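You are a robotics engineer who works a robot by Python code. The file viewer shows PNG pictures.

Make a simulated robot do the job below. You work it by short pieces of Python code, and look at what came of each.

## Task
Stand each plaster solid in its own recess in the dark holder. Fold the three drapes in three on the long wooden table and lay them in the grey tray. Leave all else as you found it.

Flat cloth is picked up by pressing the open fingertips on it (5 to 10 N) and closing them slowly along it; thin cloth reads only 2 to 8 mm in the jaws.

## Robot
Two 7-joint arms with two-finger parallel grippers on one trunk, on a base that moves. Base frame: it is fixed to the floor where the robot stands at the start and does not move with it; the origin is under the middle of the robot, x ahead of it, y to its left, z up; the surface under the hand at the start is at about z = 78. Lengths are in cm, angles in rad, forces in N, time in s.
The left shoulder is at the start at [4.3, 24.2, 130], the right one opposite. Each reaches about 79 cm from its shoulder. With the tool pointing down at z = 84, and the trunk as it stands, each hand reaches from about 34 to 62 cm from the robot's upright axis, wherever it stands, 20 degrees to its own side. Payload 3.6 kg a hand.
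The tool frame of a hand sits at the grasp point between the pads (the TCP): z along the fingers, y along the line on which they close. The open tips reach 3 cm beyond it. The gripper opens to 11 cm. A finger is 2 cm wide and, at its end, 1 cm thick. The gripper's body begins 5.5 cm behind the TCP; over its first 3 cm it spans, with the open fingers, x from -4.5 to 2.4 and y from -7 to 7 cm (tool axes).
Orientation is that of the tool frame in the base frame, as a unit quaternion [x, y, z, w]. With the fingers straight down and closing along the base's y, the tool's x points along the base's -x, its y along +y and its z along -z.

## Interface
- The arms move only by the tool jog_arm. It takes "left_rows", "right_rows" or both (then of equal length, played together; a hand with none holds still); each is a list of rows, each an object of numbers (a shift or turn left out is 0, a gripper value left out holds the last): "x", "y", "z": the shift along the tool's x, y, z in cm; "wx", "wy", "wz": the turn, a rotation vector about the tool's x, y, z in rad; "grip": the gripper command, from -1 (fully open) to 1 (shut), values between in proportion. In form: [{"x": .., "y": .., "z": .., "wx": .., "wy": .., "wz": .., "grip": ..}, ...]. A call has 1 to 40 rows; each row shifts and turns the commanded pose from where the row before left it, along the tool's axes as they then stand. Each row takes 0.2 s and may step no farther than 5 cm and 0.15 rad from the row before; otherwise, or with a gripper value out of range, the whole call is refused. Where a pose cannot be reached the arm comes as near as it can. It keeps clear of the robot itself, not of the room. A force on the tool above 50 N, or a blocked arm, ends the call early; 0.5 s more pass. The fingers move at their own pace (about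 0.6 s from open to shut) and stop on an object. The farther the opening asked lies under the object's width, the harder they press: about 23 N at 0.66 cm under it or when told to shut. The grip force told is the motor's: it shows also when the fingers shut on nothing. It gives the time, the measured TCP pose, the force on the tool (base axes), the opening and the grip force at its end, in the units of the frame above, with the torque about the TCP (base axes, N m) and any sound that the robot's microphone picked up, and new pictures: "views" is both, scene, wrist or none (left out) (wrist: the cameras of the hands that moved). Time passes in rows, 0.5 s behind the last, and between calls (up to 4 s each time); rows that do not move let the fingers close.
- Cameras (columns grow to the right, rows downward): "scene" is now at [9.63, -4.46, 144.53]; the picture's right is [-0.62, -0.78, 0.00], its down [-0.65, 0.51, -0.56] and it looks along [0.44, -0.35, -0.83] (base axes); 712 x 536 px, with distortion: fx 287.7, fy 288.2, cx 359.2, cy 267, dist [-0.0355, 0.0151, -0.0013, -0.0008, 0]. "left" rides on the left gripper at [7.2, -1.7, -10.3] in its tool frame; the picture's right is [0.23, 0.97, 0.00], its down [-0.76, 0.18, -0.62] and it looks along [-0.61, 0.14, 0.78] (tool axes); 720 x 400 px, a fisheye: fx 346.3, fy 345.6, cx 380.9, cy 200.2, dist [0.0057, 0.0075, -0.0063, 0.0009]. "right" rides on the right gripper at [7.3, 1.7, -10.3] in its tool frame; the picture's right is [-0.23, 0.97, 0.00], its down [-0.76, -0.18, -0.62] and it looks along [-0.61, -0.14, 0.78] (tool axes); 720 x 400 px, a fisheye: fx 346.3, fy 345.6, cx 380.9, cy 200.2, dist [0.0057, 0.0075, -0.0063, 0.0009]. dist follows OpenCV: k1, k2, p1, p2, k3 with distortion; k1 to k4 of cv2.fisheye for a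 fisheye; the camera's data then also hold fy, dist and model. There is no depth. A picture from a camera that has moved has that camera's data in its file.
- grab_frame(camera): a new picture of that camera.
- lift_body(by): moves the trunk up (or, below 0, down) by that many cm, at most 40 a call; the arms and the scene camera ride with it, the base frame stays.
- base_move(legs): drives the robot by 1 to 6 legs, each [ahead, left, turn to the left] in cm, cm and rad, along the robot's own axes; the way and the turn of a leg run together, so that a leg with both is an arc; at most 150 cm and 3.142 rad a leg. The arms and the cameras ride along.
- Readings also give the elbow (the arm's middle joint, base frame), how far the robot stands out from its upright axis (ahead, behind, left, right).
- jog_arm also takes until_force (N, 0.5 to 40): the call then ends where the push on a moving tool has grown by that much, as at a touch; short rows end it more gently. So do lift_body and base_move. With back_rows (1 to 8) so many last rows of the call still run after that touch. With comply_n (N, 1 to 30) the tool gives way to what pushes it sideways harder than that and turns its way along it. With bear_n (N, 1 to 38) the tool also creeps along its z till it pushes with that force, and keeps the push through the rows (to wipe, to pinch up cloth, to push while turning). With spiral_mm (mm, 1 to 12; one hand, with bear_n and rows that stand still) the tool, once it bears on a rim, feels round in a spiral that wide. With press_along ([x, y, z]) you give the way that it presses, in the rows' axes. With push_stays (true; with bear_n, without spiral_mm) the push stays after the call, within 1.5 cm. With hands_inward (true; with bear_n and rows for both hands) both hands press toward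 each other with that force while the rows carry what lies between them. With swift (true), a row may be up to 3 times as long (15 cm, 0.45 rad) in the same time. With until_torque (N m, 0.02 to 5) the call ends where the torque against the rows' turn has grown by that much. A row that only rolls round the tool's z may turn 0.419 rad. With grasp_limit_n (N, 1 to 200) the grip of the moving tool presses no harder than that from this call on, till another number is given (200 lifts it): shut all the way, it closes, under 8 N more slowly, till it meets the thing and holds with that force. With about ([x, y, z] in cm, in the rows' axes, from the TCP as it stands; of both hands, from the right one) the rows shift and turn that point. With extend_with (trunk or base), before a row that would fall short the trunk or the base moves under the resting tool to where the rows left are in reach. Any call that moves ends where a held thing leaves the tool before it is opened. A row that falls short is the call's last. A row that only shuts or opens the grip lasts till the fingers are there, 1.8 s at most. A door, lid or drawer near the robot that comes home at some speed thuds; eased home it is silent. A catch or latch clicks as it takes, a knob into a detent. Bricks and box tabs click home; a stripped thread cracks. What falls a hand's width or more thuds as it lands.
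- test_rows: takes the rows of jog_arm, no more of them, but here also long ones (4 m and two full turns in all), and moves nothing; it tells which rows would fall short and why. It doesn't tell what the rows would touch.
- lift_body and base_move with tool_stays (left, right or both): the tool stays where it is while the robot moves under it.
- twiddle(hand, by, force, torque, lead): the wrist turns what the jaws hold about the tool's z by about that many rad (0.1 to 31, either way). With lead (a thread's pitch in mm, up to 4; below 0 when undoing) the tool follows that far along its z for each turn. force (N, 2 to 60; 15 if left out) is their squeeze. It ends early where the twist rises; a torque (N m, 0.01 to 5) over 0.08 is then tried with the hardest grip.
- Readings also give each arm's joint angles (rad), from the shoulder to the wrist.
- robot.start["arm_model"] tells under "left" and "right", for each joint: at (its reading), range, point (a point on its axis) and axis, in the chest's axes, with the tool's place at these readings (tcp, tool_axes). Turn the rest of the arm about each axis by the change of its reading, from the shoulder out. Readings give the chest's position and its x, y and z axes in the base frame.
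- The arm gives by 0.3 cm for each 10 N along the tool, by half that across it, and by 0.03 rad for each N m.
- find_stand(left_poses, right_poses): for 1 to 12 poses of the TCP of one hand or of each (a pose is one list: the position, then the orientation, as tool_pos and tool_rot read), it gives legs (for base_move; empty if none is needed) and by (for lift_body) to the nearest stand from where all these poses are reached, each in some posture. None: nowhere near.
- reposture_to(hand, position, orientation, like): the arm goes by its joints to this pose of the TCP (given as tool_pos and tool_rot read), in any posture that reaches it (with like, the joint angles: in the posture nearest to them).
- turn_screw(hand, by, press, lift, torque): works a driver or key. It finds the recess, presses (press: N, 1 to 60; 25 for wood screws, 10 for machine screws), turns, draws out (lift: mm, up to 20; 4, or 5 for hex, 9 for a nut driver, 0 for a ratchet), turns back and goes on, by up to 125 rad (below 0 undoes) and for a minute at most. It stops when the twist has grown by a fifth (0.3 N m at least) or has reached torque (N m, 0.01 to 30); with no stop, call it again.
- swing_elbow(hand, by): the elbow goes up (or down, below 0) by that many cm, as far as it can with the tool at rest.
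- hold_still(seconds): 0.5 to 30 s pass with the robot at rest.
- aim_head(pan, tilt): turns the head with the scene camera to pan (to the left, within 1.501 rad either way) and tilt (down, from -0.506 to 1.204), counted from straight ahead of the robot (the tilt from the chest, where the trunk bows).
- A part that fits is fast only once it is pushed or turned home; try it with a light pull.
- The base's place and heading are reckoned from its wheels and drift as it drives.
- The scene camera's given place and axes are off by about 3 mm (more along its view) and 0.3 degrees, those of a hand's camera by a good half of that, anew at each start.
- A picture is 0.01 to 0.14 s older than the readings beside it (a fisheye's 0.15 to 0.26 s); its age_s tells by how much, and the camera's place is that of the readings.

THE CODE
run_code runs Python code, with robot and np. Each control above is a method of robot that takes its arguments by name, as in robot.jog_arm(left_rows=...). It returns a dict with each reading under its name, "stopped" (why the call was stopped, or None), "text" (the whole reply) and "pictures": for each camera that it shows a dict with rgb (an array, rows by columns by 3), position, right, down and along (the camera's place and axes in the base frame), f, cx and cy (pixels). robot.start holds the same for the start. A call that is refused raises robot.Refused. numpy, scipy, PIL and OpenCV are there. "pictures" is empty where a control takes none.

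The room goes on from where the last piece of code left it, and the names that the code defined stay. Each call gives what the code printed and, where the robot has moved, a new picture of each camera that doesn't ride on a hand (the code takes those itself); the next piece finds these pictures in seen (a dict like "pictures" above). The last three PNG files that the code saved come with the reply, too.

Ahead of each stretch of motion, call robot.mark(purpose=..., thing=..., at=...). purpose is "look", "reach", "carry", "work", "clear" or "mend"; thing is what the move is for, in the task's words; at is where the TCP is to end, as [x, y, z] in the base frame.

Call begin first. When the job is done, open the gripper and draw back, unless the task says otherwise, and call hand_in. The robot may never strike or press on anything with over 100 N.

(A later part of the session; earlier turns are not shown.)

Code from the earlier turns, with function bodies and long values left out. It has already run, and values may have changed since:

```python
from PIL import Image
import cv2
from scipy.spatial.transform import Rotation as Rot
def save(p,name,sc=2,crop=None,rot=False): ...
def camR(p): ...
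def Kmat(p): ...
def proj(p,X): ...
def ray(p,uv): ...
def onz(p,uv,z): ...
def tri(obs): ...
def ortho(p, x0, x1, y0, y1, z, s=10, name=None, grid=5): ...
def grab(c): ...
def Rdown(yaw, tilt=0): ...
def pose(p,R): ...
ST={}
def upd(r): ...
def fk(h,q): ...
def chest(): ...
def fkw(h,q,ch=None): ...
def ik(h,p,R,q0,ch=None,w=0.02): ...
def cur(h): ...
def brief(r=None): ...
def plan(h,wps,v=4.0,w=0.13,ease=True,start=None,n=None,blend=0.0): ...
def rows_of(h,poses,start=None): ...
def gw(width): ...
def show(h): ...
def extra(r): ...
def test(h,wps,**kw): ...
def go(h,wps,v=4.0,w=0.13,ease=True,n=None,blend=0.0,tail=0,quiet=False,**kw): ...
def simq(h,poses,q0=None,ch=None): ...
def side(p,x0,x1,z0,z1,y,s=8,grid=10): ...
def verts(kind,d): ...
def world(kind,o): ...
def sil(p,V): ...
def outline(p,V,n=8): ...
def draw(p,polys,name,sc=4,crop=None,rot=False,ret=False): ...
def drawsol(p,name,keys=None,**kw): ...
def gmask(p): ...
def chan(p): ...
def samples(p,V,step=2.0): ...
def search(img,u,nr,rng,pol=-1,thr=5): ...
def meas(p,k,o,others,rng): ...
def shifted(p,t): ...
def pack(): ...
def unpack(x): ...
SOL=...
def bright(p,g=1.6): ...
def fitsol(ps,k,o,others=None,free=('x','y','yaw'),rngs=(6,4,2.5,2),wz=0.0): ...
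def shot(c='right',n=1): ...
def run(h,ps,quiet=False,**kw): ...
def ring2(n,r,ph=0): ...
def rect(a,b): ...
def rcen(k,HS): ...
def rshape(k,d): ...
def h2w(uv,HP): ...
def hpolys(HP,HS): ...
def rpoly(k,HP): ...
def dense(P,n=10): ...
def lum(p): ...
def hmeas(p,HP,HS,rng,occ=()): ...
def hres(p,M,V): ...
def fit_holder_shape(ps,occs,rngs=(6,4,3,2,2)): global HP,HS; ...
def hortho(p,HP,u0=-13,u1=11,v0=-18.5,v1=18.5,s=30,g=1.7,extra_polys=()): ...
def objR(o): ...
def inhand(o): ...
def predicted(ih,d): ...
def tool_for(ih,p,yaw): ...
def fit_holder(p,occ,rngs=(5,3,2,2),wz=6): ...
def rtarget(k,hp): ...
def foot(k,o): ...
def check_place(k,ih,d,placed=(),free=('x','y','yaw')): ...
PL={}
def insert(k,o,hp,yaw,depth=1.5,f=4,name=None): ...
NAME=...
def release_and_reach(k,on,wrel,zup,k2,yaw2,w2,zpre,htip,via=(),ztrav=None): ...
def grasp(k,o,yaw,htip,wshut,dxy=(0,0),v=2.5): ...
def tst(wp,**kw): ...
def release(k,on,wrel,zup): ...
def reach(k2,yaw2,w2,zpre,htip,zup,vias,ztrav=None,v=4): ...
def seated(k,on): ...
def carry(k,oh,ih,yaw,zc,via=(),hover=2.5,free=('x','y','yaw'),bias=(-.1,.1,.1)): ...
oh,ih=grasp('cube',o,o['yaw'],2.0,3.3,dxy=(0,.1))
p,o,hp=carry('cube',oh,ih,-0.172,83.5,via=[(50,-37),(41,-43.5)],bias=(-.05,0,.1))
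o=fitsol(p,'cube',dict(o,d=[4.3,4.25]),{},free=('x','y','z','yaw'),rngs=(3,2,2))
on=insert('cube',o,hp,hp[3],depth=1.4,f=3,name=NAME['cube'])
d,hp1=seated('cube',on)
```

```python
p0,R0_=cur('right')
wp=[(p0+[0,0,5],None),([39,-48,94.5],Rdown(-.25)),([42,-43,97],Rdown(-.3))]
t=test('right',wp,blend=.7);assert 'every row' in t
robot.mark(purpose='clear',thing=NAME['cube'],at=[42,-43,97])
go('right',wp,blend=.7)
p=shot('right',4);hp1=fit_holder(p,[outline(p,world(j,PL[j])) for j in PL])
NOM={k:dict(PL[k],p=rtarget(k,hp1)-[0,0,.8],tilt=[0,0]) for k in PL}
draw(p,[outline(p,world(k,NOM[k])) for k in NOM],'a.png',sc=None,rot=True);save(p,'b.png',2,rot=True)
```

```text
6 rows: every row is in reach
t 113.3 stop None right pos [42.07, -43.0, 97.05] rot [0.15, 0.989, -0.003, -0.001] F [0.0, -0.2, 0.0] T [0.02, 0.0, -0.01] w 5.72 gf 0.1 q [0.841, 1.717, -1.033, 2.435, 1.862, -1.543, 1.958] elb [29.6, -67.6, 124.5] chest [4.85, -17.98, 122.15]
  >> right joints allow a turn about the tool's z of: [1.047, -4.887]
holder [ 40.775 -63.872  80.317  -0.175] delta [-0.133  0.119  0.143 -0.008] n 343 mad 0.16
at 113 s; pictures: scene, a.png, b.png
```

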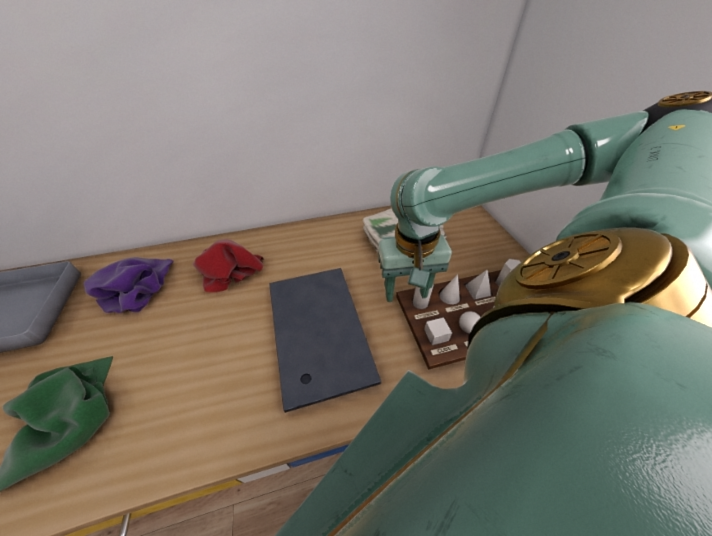

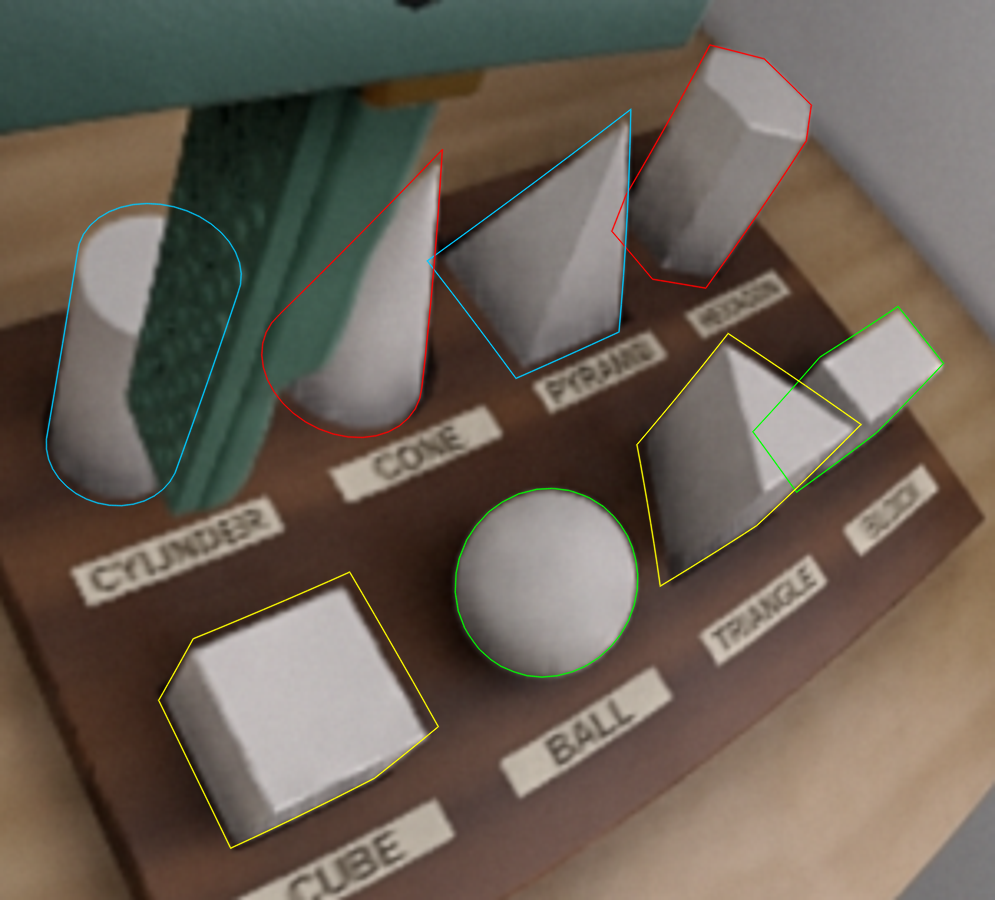

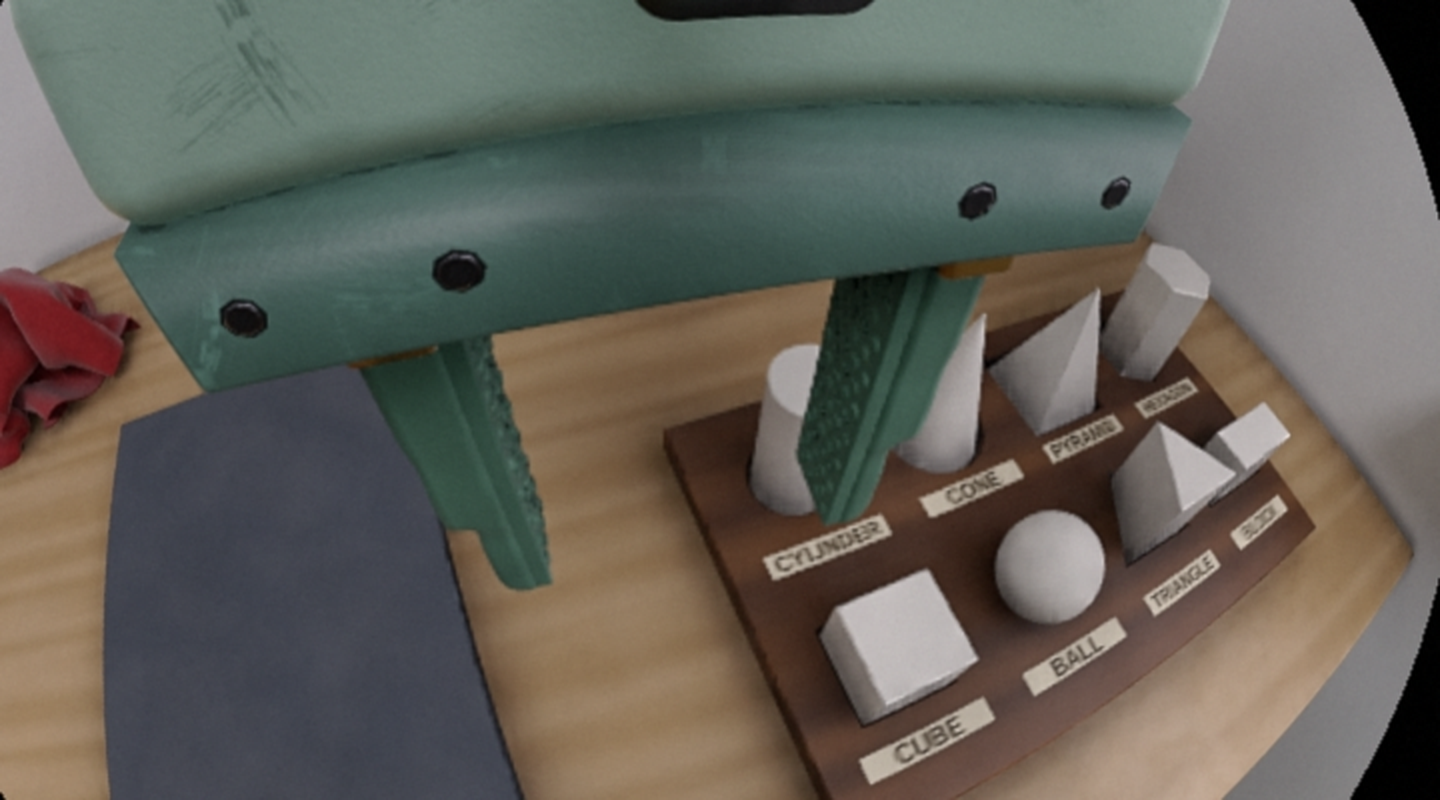

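```python
def drive(x,y,th):
    x0,y0,t0=ST['robot x, y, heading'];d=th-t0
    D=Rot.from_euler('z',-t0).apply([x-x0,y-y0,0]);c=Rot.from_euler('z',-d/2).apply(D)[:2]*((d/2)/np.sin(d/2) if abs(d)>1e-4 else 1)
    return [[float(c[0]),float(c[1]),float(d)]]
legs=drive(6.6,19.8,-0.14);print(legs)
robot.mark(purpose='reach',thing='green drape',at=[42,53,99])
r=upd(robot.base_move(legs=legs));extra(r);brief()
robot.mark(purpose='look',thing='drapes',at=[42,53,99])
r=upd(robot.aim_head(pan=0.0,tilt=0.8))
S5=shot('scene',4);save(S5,'a.png',2)
L5=shot('left',3);save(L5,'b.png',2,rot=True)
R5=shot('right',3)
ortho(S5,25,110,-40,85,78,s=11,name='c.png');
```

```text
[[11.78453154137392, 38.81605725462399, -0.579]]
time 115.9; stopped None; left_tool_pos [41.36, 52.66, 99.48]; left_tool_rot [0.759, 0.651, 0.002, 0.001]; left_force [-0.7, -0.4, -0.4]; left_gripper_width 11.0; left_grip_force 0.2; left_joint angles [1.524, 1.637, -1.552, 2.384, 2.012, -1.758, -0.3]; left_elbow [20.92, 73.0, 121.92]; right_tool_pos [29.16, -22.75, 96.95]; right_tool_rot [0.417, 0.909, -0.002, -0.002]; right_force [-0.3, -0.3, 0.2]; right_torque [0.04, -0.03, -0.01]; right_gripper_width 5.72; right_grip_force 0.1; right_joint angles [0.841, 1.717, -1.035, 2.435, 1.861, -1.541, 1.957]; right_elbow [5.6, -36.78, 124.5]; robot x, y, heading [6.7, 19.14, -0.13]; stands out [37.0, 30.0, 62.0, 62.0]; chest position [10.93, 18.2, 122.17];
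at 117 s; pictures: scene, a.png, b.png, c.png
```

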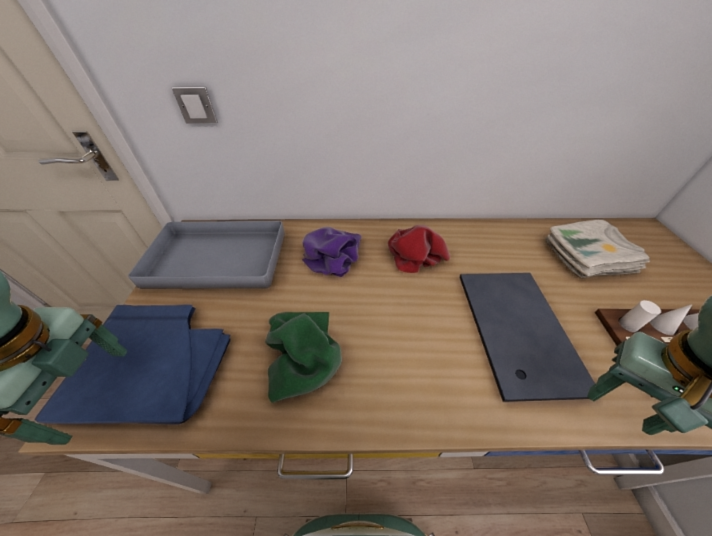

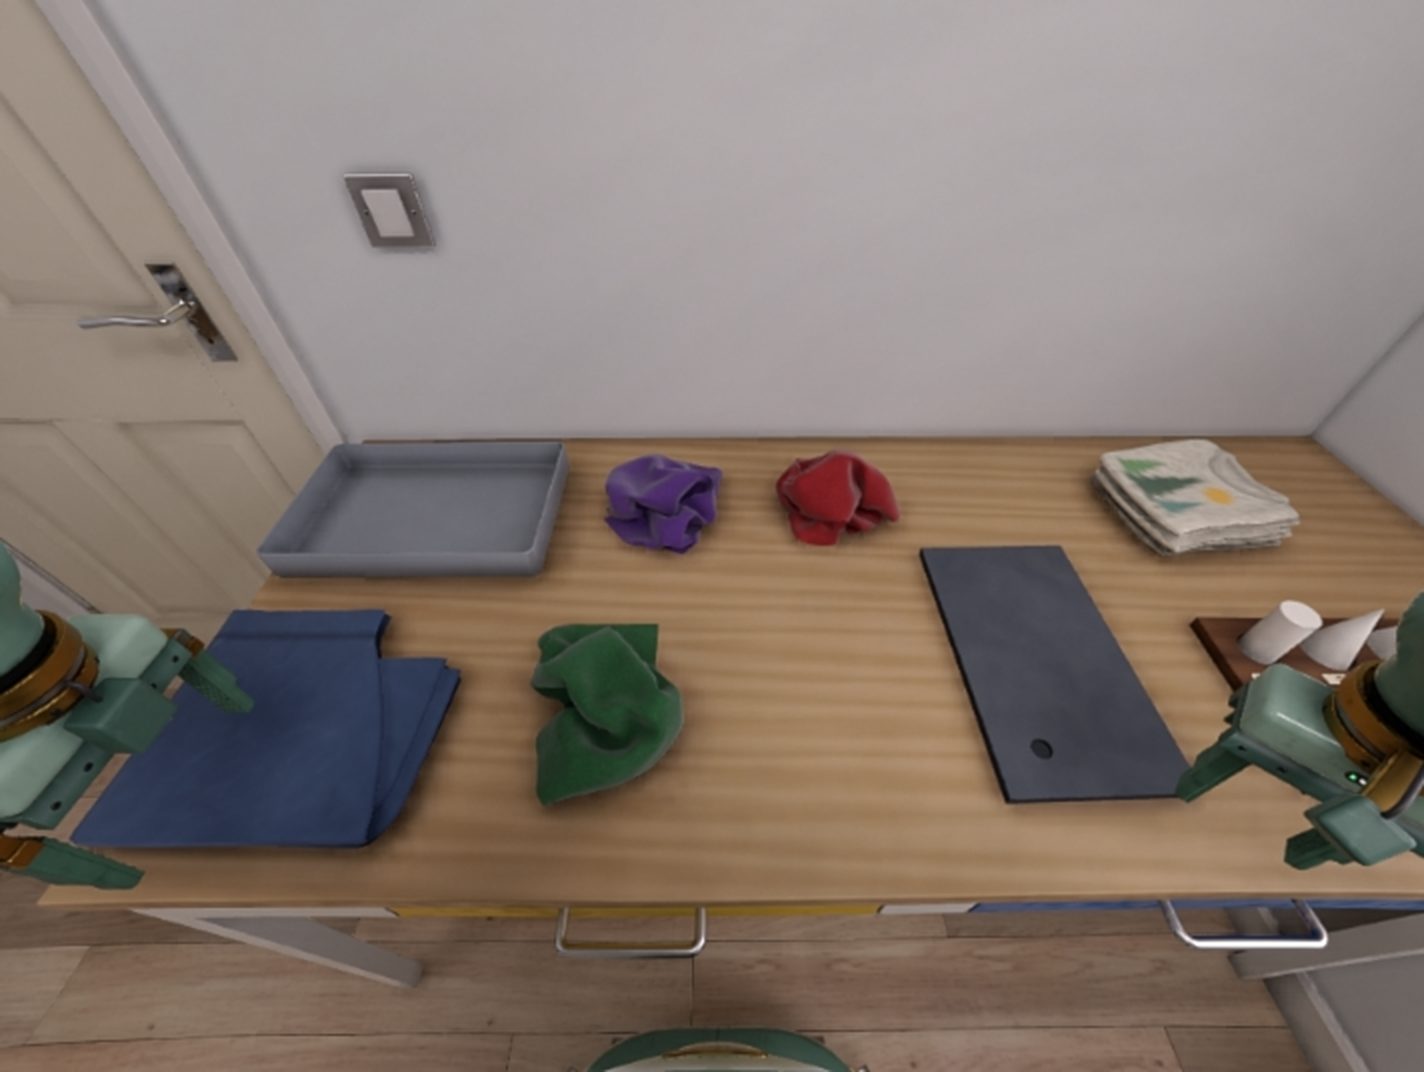

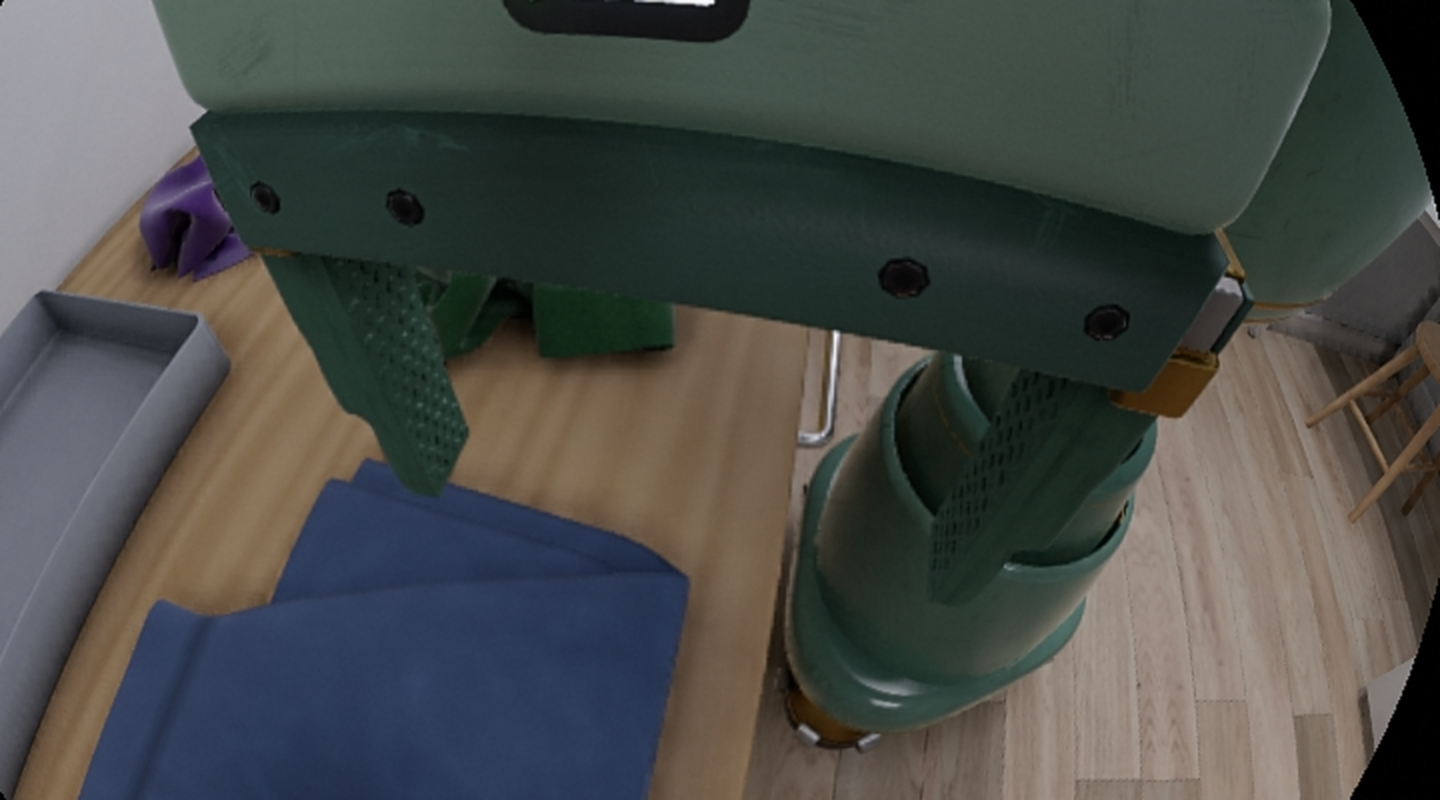

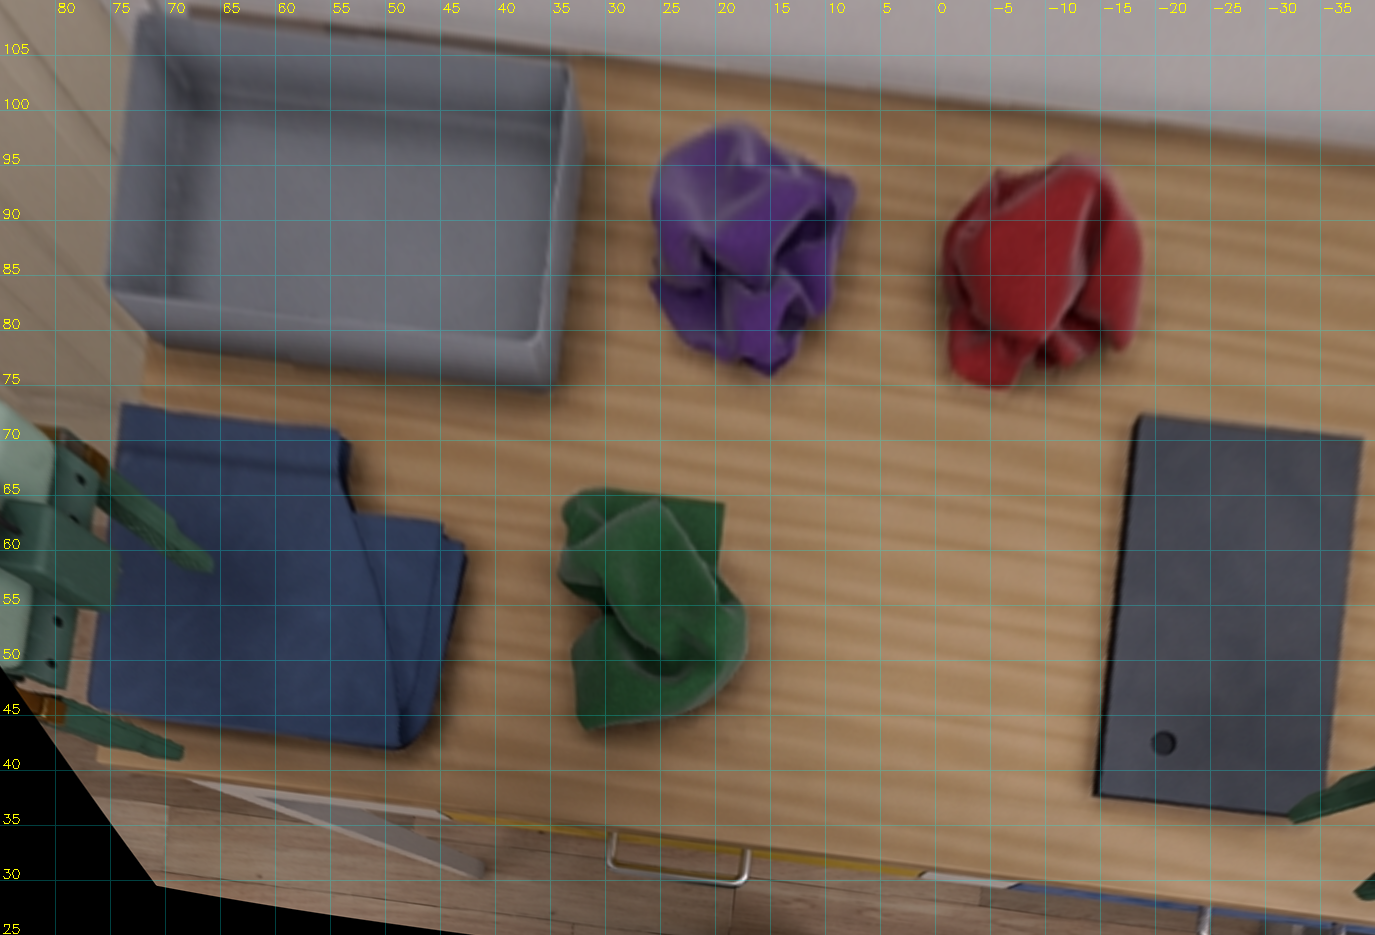

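```python
WO=np.array([6.7,19.14,0]);WR=Rot.from_euler('z',-0.13)
def toW(p): return WR.inv().apply(np.array(p,float)-WO)
def toB(p): return WR.apply(np.array(p,float))+WO
def camW(p):
    if p.get('_w'): return p
    q=dict(p);q['position']=toW(p['position']);q['_w']=True
    for k in('right','down','along'): q[k]=WR.inv().apply(p[k])
    return q
def upd(r):
    for k,v in r.items():
        if k in('pictures','text'): continue
        if v is not None:
            if k.endswith('_tool_pos') or k.endswith('_elbow') or k=='chest position': v=np.round(toW(v),2).tolist()
            elif k.endswith('_tool_rot'): v=np.round((WR.inv()*Rot.from_quat(v)).as_quat(),4).tolist()
            elif k in('left_force','right_force','left_torque','right_torque'): v=np.round(WR.inv().apply(v),2).tolist()
            elif k=='chest axes': v=WR.inv().apply(np.array(v)).tolist()
            elif k=='robot x, y, heading': v=[*np.round(toW([v[0],v[1],0])[:2],2).tolist(),round(v[2]+0.13,3)]
        ST[k]=v
    return r
upd(r)
def grab(c): return camW(robot.grab_frame(camera=c)['pictures'][c])
def mark(purpose,thing,at): robot.mark(purpose=purpose,thing=thing,at=[float(x) for x in np.round(toB(at),1)])
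def posB(p,R): return [float(x) for x in toB(p)],[float(x) for x in (WR*R).as_quat()]
brief()
S5=camW(S5);L5=camW(L5);R5=camW(R5)
old={n:camW(globals()[n]) for n in('S0','S2','S3','S4','L0','L1','L2','L3','R0','R1','RC')}
def zoom(p,X,rad=14,size=450,g=1.6,up=(0,0,1)):
    # virtual pinhole view centred on X, rad cm half width
    X=np.array(X,float);a=X-p['position'];D=np.linalg.norm(a);a/=D;r=np.cross(a,up);r/=np.linalg.norm(r);d=np.cross(a,r)
    t=np.linspace(-rad,rad,size);U,V=np.meshgrid(t,t)
    uv=proj(p,X+U.reshape(-1,1)*r+V.reshape(-1,1)*d).astype(np.float32)
    im=cv2.remap(p['rgb'],uv[:,0].reshape(U.shape),uv[:,1].reshape(U.shape),cv2.INTER_CUBIC)
    im=(255*np.clip(im/255.*g,0,1)**.8).astype(np.uint8)
    q=dict(rgb=im,position=p['position'],right=r,down=d,along=a,f=D*(size-1)/2/rad,fy=D*(size-1)/2/rad,cx=(size-1)/2,cy=(size-1)/2,dist=np.zeros(5),model='radial',_w=True)
    return q
def sheet(qs,name,cols=3):
    ims=[q['rgb'] if isinstance(q,dict) else q for q in qs]
    while len(ims)%cols: ims.append(np.zeros_like(ims[0]))
    Image.fromarray(np.vstack([np.hstack(ims[i:i+cols]) for i in range(0,len(ims),cols)])).save(name)
Xg=toW([53,26,80]);print(Xg)
ZG=[zoom(p,Xg,size=480) for p in(S5,old['S0'],old['S4'],old['L1'],old['L2'],old['L3'])]
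sheet(ZG,'a.png')
ortho(S5,20,100,-50,65,78,s=12,name='b.png');
```

```text
time 117.4; stopped None; left_tool_pos [30.09, 37.85, 99.42]; left_tool_rot [0.7152, 0.699, 0.0011, 0.0009]; left_force [-0.41, 0.05, -0.5]; left_gripper_width 11.0; left_grip_force 0.1; left_joint angles [1.524, 1.637, -1.552, 2.384, 2.012, -1.758, -0.3]; left_elbow [7.12, 55.25, 121.92]; right_tool_pos [27.75, -38.5, 96.99]; right_tool_rot [0.357, 0.9341, -0.0031, -0.0018]; right_force [0.03, -0.2, -0.1]; right_torque [0.02, 0.0, -0.01]; right_gripper_width 5.72; right_grip_force 0.0; right_joint angles [0.841, 1.717, -1.035, 2.435, 1.861, -1.541, 1.957]; right_elbow [6.16, -55.59, 124.5]; robot x, y, heading [-0.0, 0.02, 0.0]; stands out [37.0, 30.0, 62.0, 62.0]; chest position [4.4, -0.22, 122.14]; 
[45.02  12.804 80.   ]
at 117 s; pictures: a.png, b.png
```

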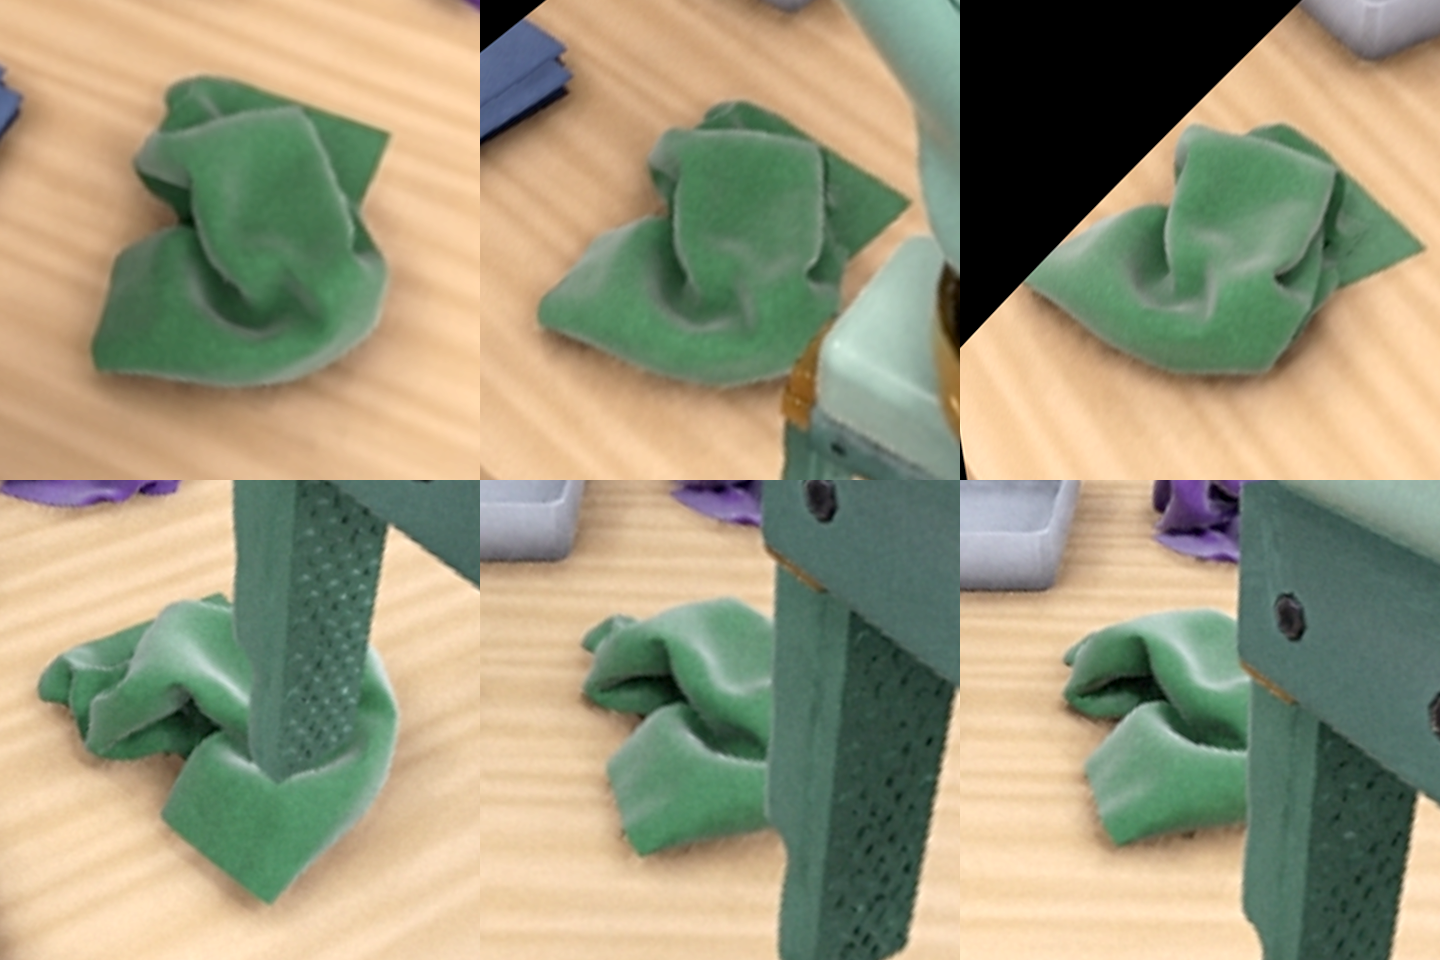

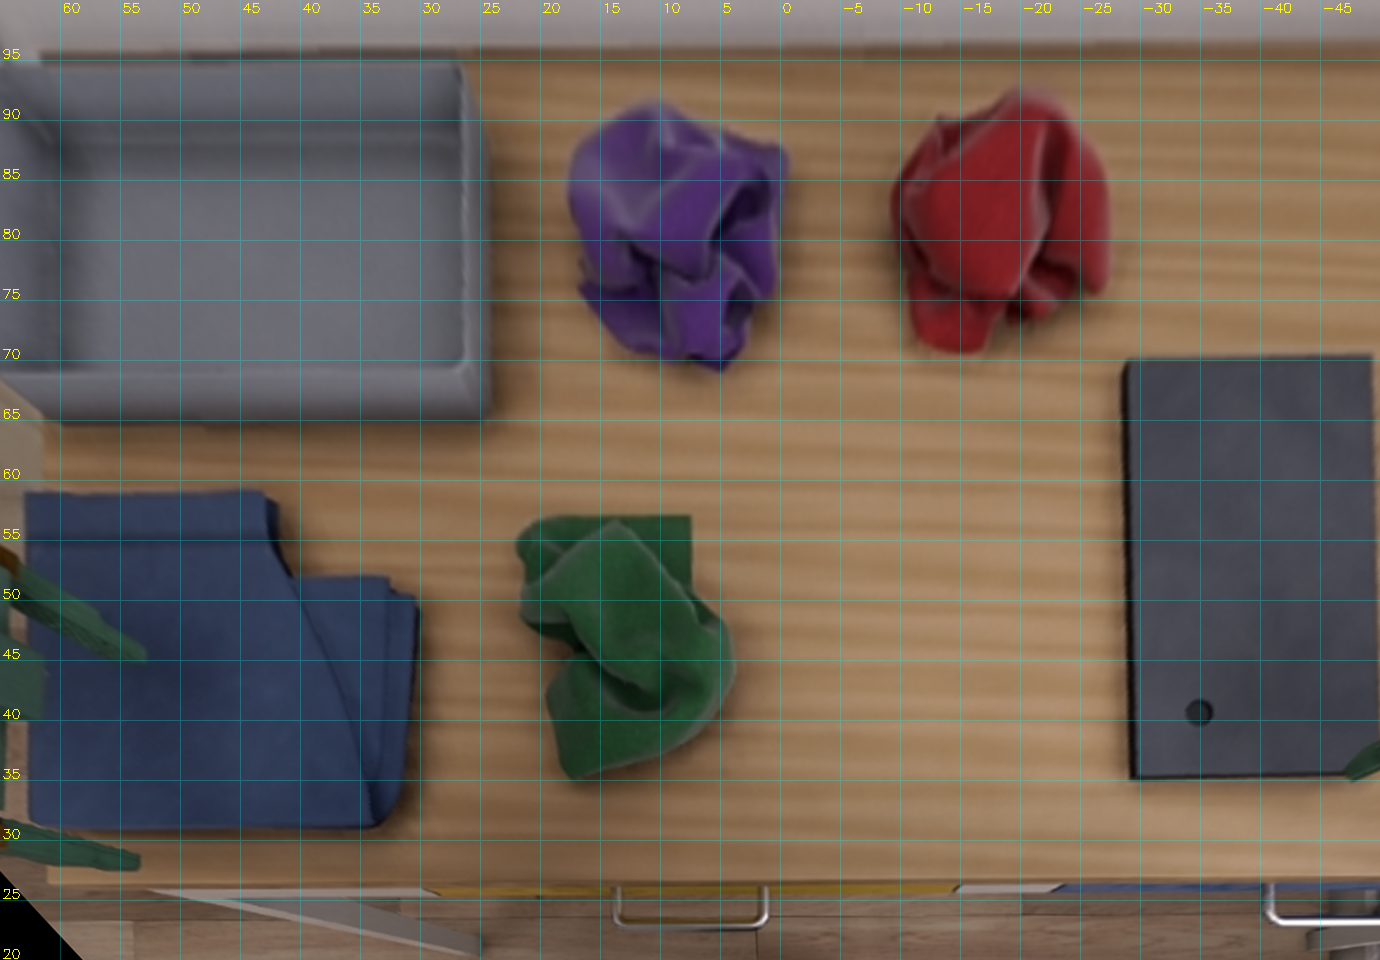

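```python
def test(h,wps,**kw):
    ps=plan(h,wps,**kw);t=robot.test_rows(**{h+'_rows':rows_of(h,ps)})['text'];print(len(ps),'rows:',t[:300]);return t
wp=[([42,30,99],Rdown(-1.9),gw(8)),([54.6,9.8,92],Rdown(-2.356),gw(4.0))]
t=test('left',wp+[([54.6,9.8,81],None)],blend=1);assert 'every row' in t
mark('reach','green drape',[54.6,9.8,81.3])
go('left',wp,blend=1)
L6=shot('left',4);save(bright(L6,1.3),'a.png',2,rot=True)
ortho(bright(L6,1.4),40,65,-3,27,78.3,s=35,name='b.png',grid=2);
```

```text
15 rows: every row is in reach
t 120.4 stop None left pos [54.57, 9.77, 91.92] rot [0.9246, 0.381, -0.0001, -0.002] F [-0.38, -0.15, -0.4] T [0.03, -0.05, 0.0] w 3.9 gf 0.0 q [1.424, 0.333, -1.501, 1.288, 1.895, -1.796, -0.845] elb [35.71, 31.44, 114.2] chest [4.41, -0.23, 122.15]
  >> left joints allow a turn about the tool's z of: [2.269, -4.189]
at 120 s; pictures: scene, a.png, b.png
```

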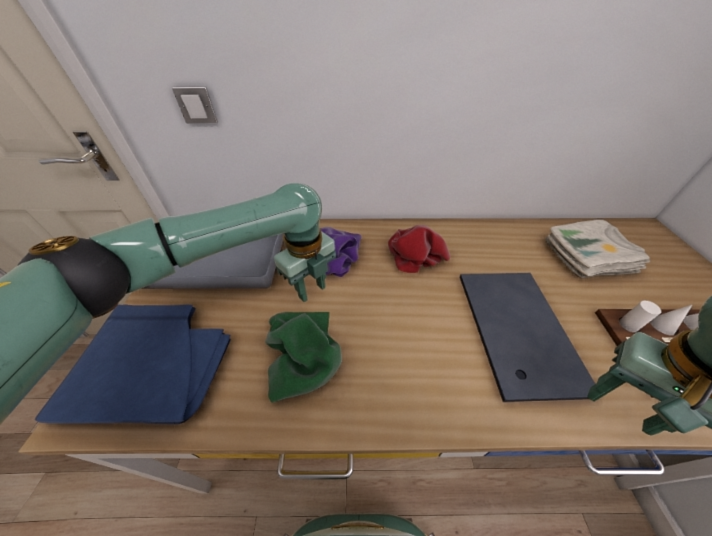

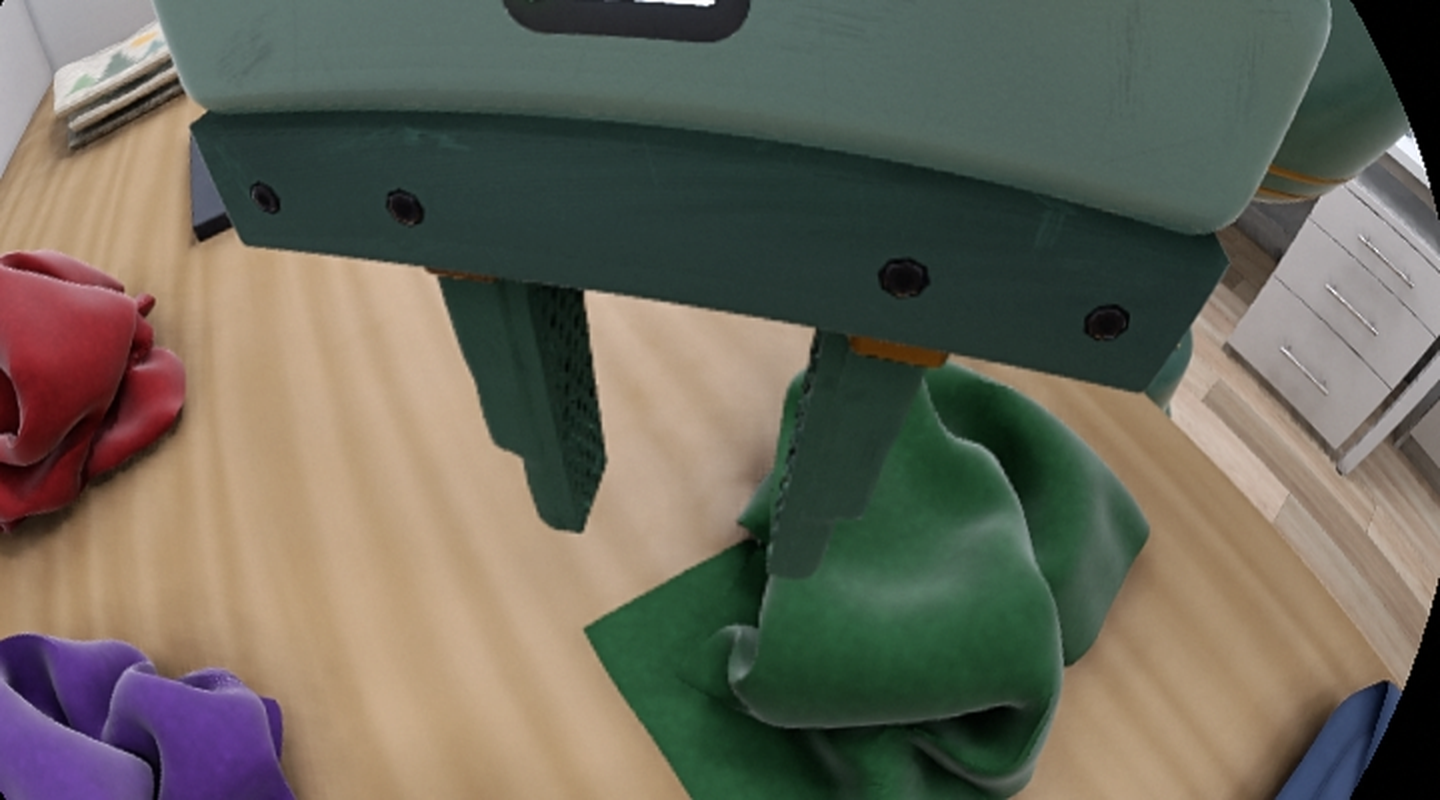

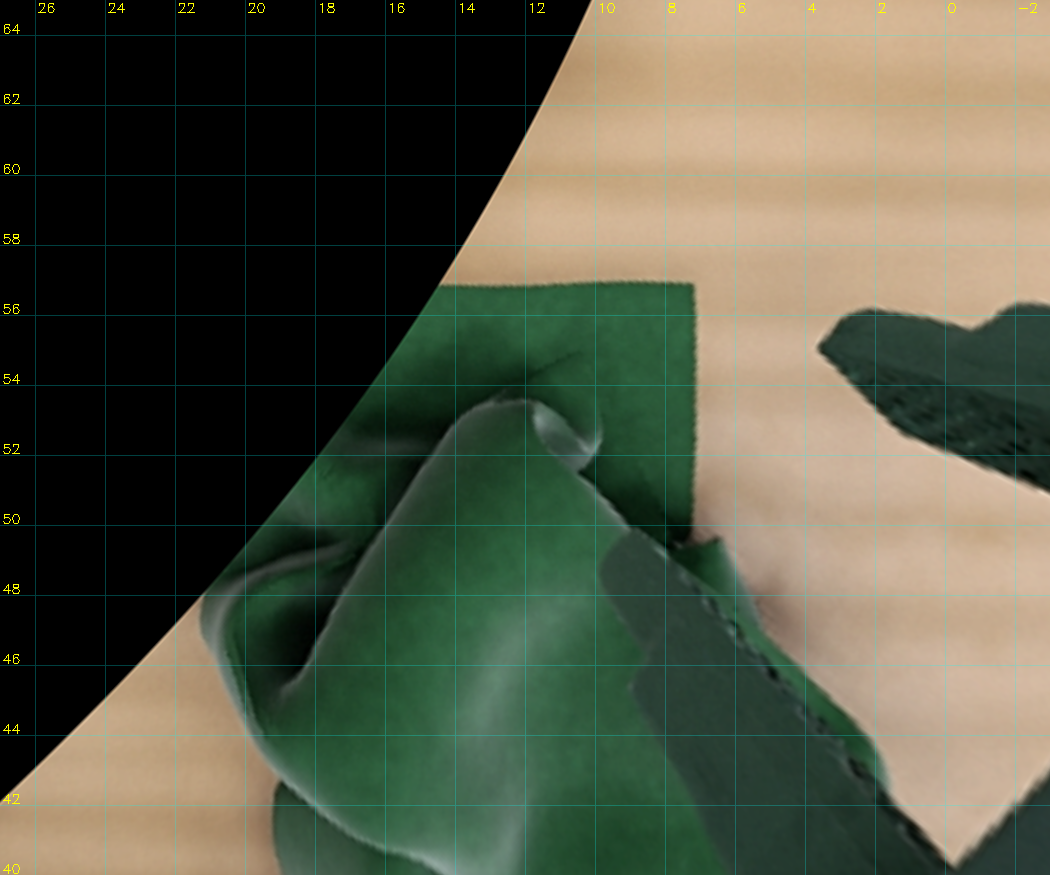

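```python
A=np.array([56.9,7.2]);dg=np.array([-1,1])/2**.5;c=A+2.35*dg
mark('reach','green drape',[*c,81.3])
go('left',[([*c,87],Rdown(-2.356),gw(3.3)),([*c,82.2],None)],v=3)
r=upd(robot.jog_arm(left_rows=[{}]*5,bear_n=7));show('left');extra(r)
p=shot('left',2);save(bright(p,1.3),'a.png',2,rot=True)
```

```text
t 121.9 stop None left pos [55.29, 8.8, 82.23] rot [0.9226, 0.3857, -0.0009, 0.0021] F [-0.1, -0.01, -0.2] T [0.0, 0.0, 0.0] w 3.41 gf 0.0 q [1.251, 0.213, -1.494, 1.025, 1.684, -1.588, -1.042] elb [34.6, 27.68, 109.01] chest [4.41, -0.24, 122.15]
  >> left joints allow a turn about the tool's z of: [1.92, -4.014]
t 123.1 stop None left pos [55.26, 8.82, 81.53] rot [0.9226, 0.3857, -0.001, 0.0001] F [-2.01, 0.75, 7.9] T [0.19, 0.17, 0.02] w 3.43 gf 1.1 q [1.239, 0.197, -1.494, 0.991, 1.672, -1.576, -1.063] elb [34.46, 27.27, 108.59] chest [4.33, -0.25, 122.17]
  >> left_mean force: [-0.46, 0.13, 2.37]
  >> right_mean force: [0.08, -0.12, -0.09]
  >> left joints allow a turn about the tool's z of: [1.92, -4.014]
at 123 s; pictures: scene, a.png
```

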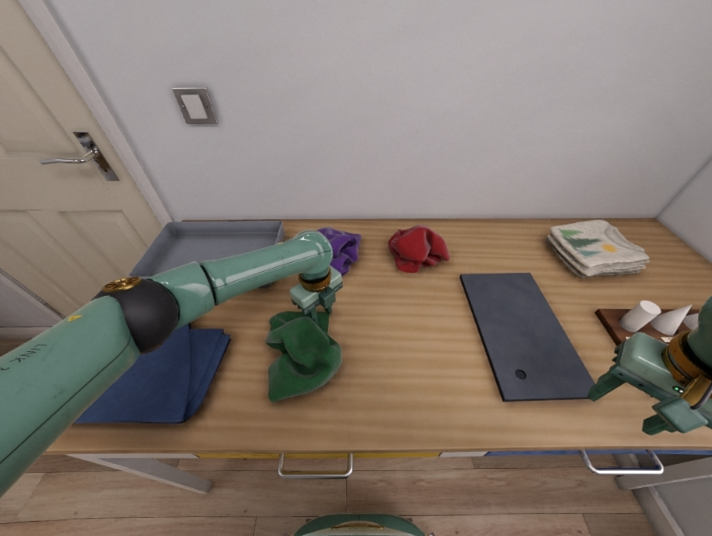

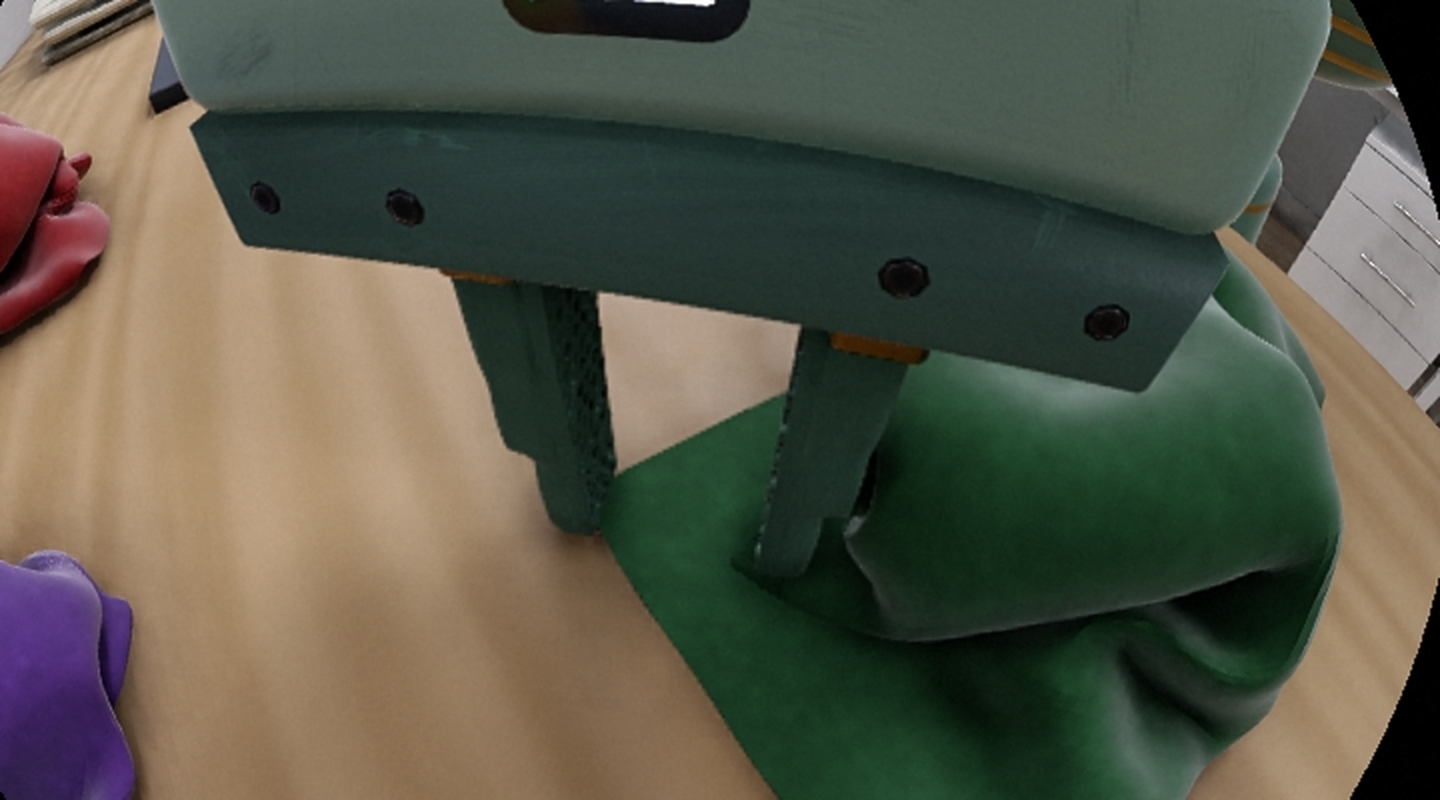

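```python
L7=shot('left',6)
a=ortho(bright(L6,2.6),48,59,5,17,78.6,s=60,grid=1);b=ortho(bright(L7,2.6),48,59,5,17,78.6,s=60,grid=1)
Image.fromarray(np.hstack([a,b])).save('a.png')
sheet([zoom(p,[53,11,79],rad=7,size=600,g=2.2) for p in(old['S4'],old['S0'],old['S2'],S5)],'b.png',cols=2)
```

```text
at 123 s; pictures: a.png, b.png
```

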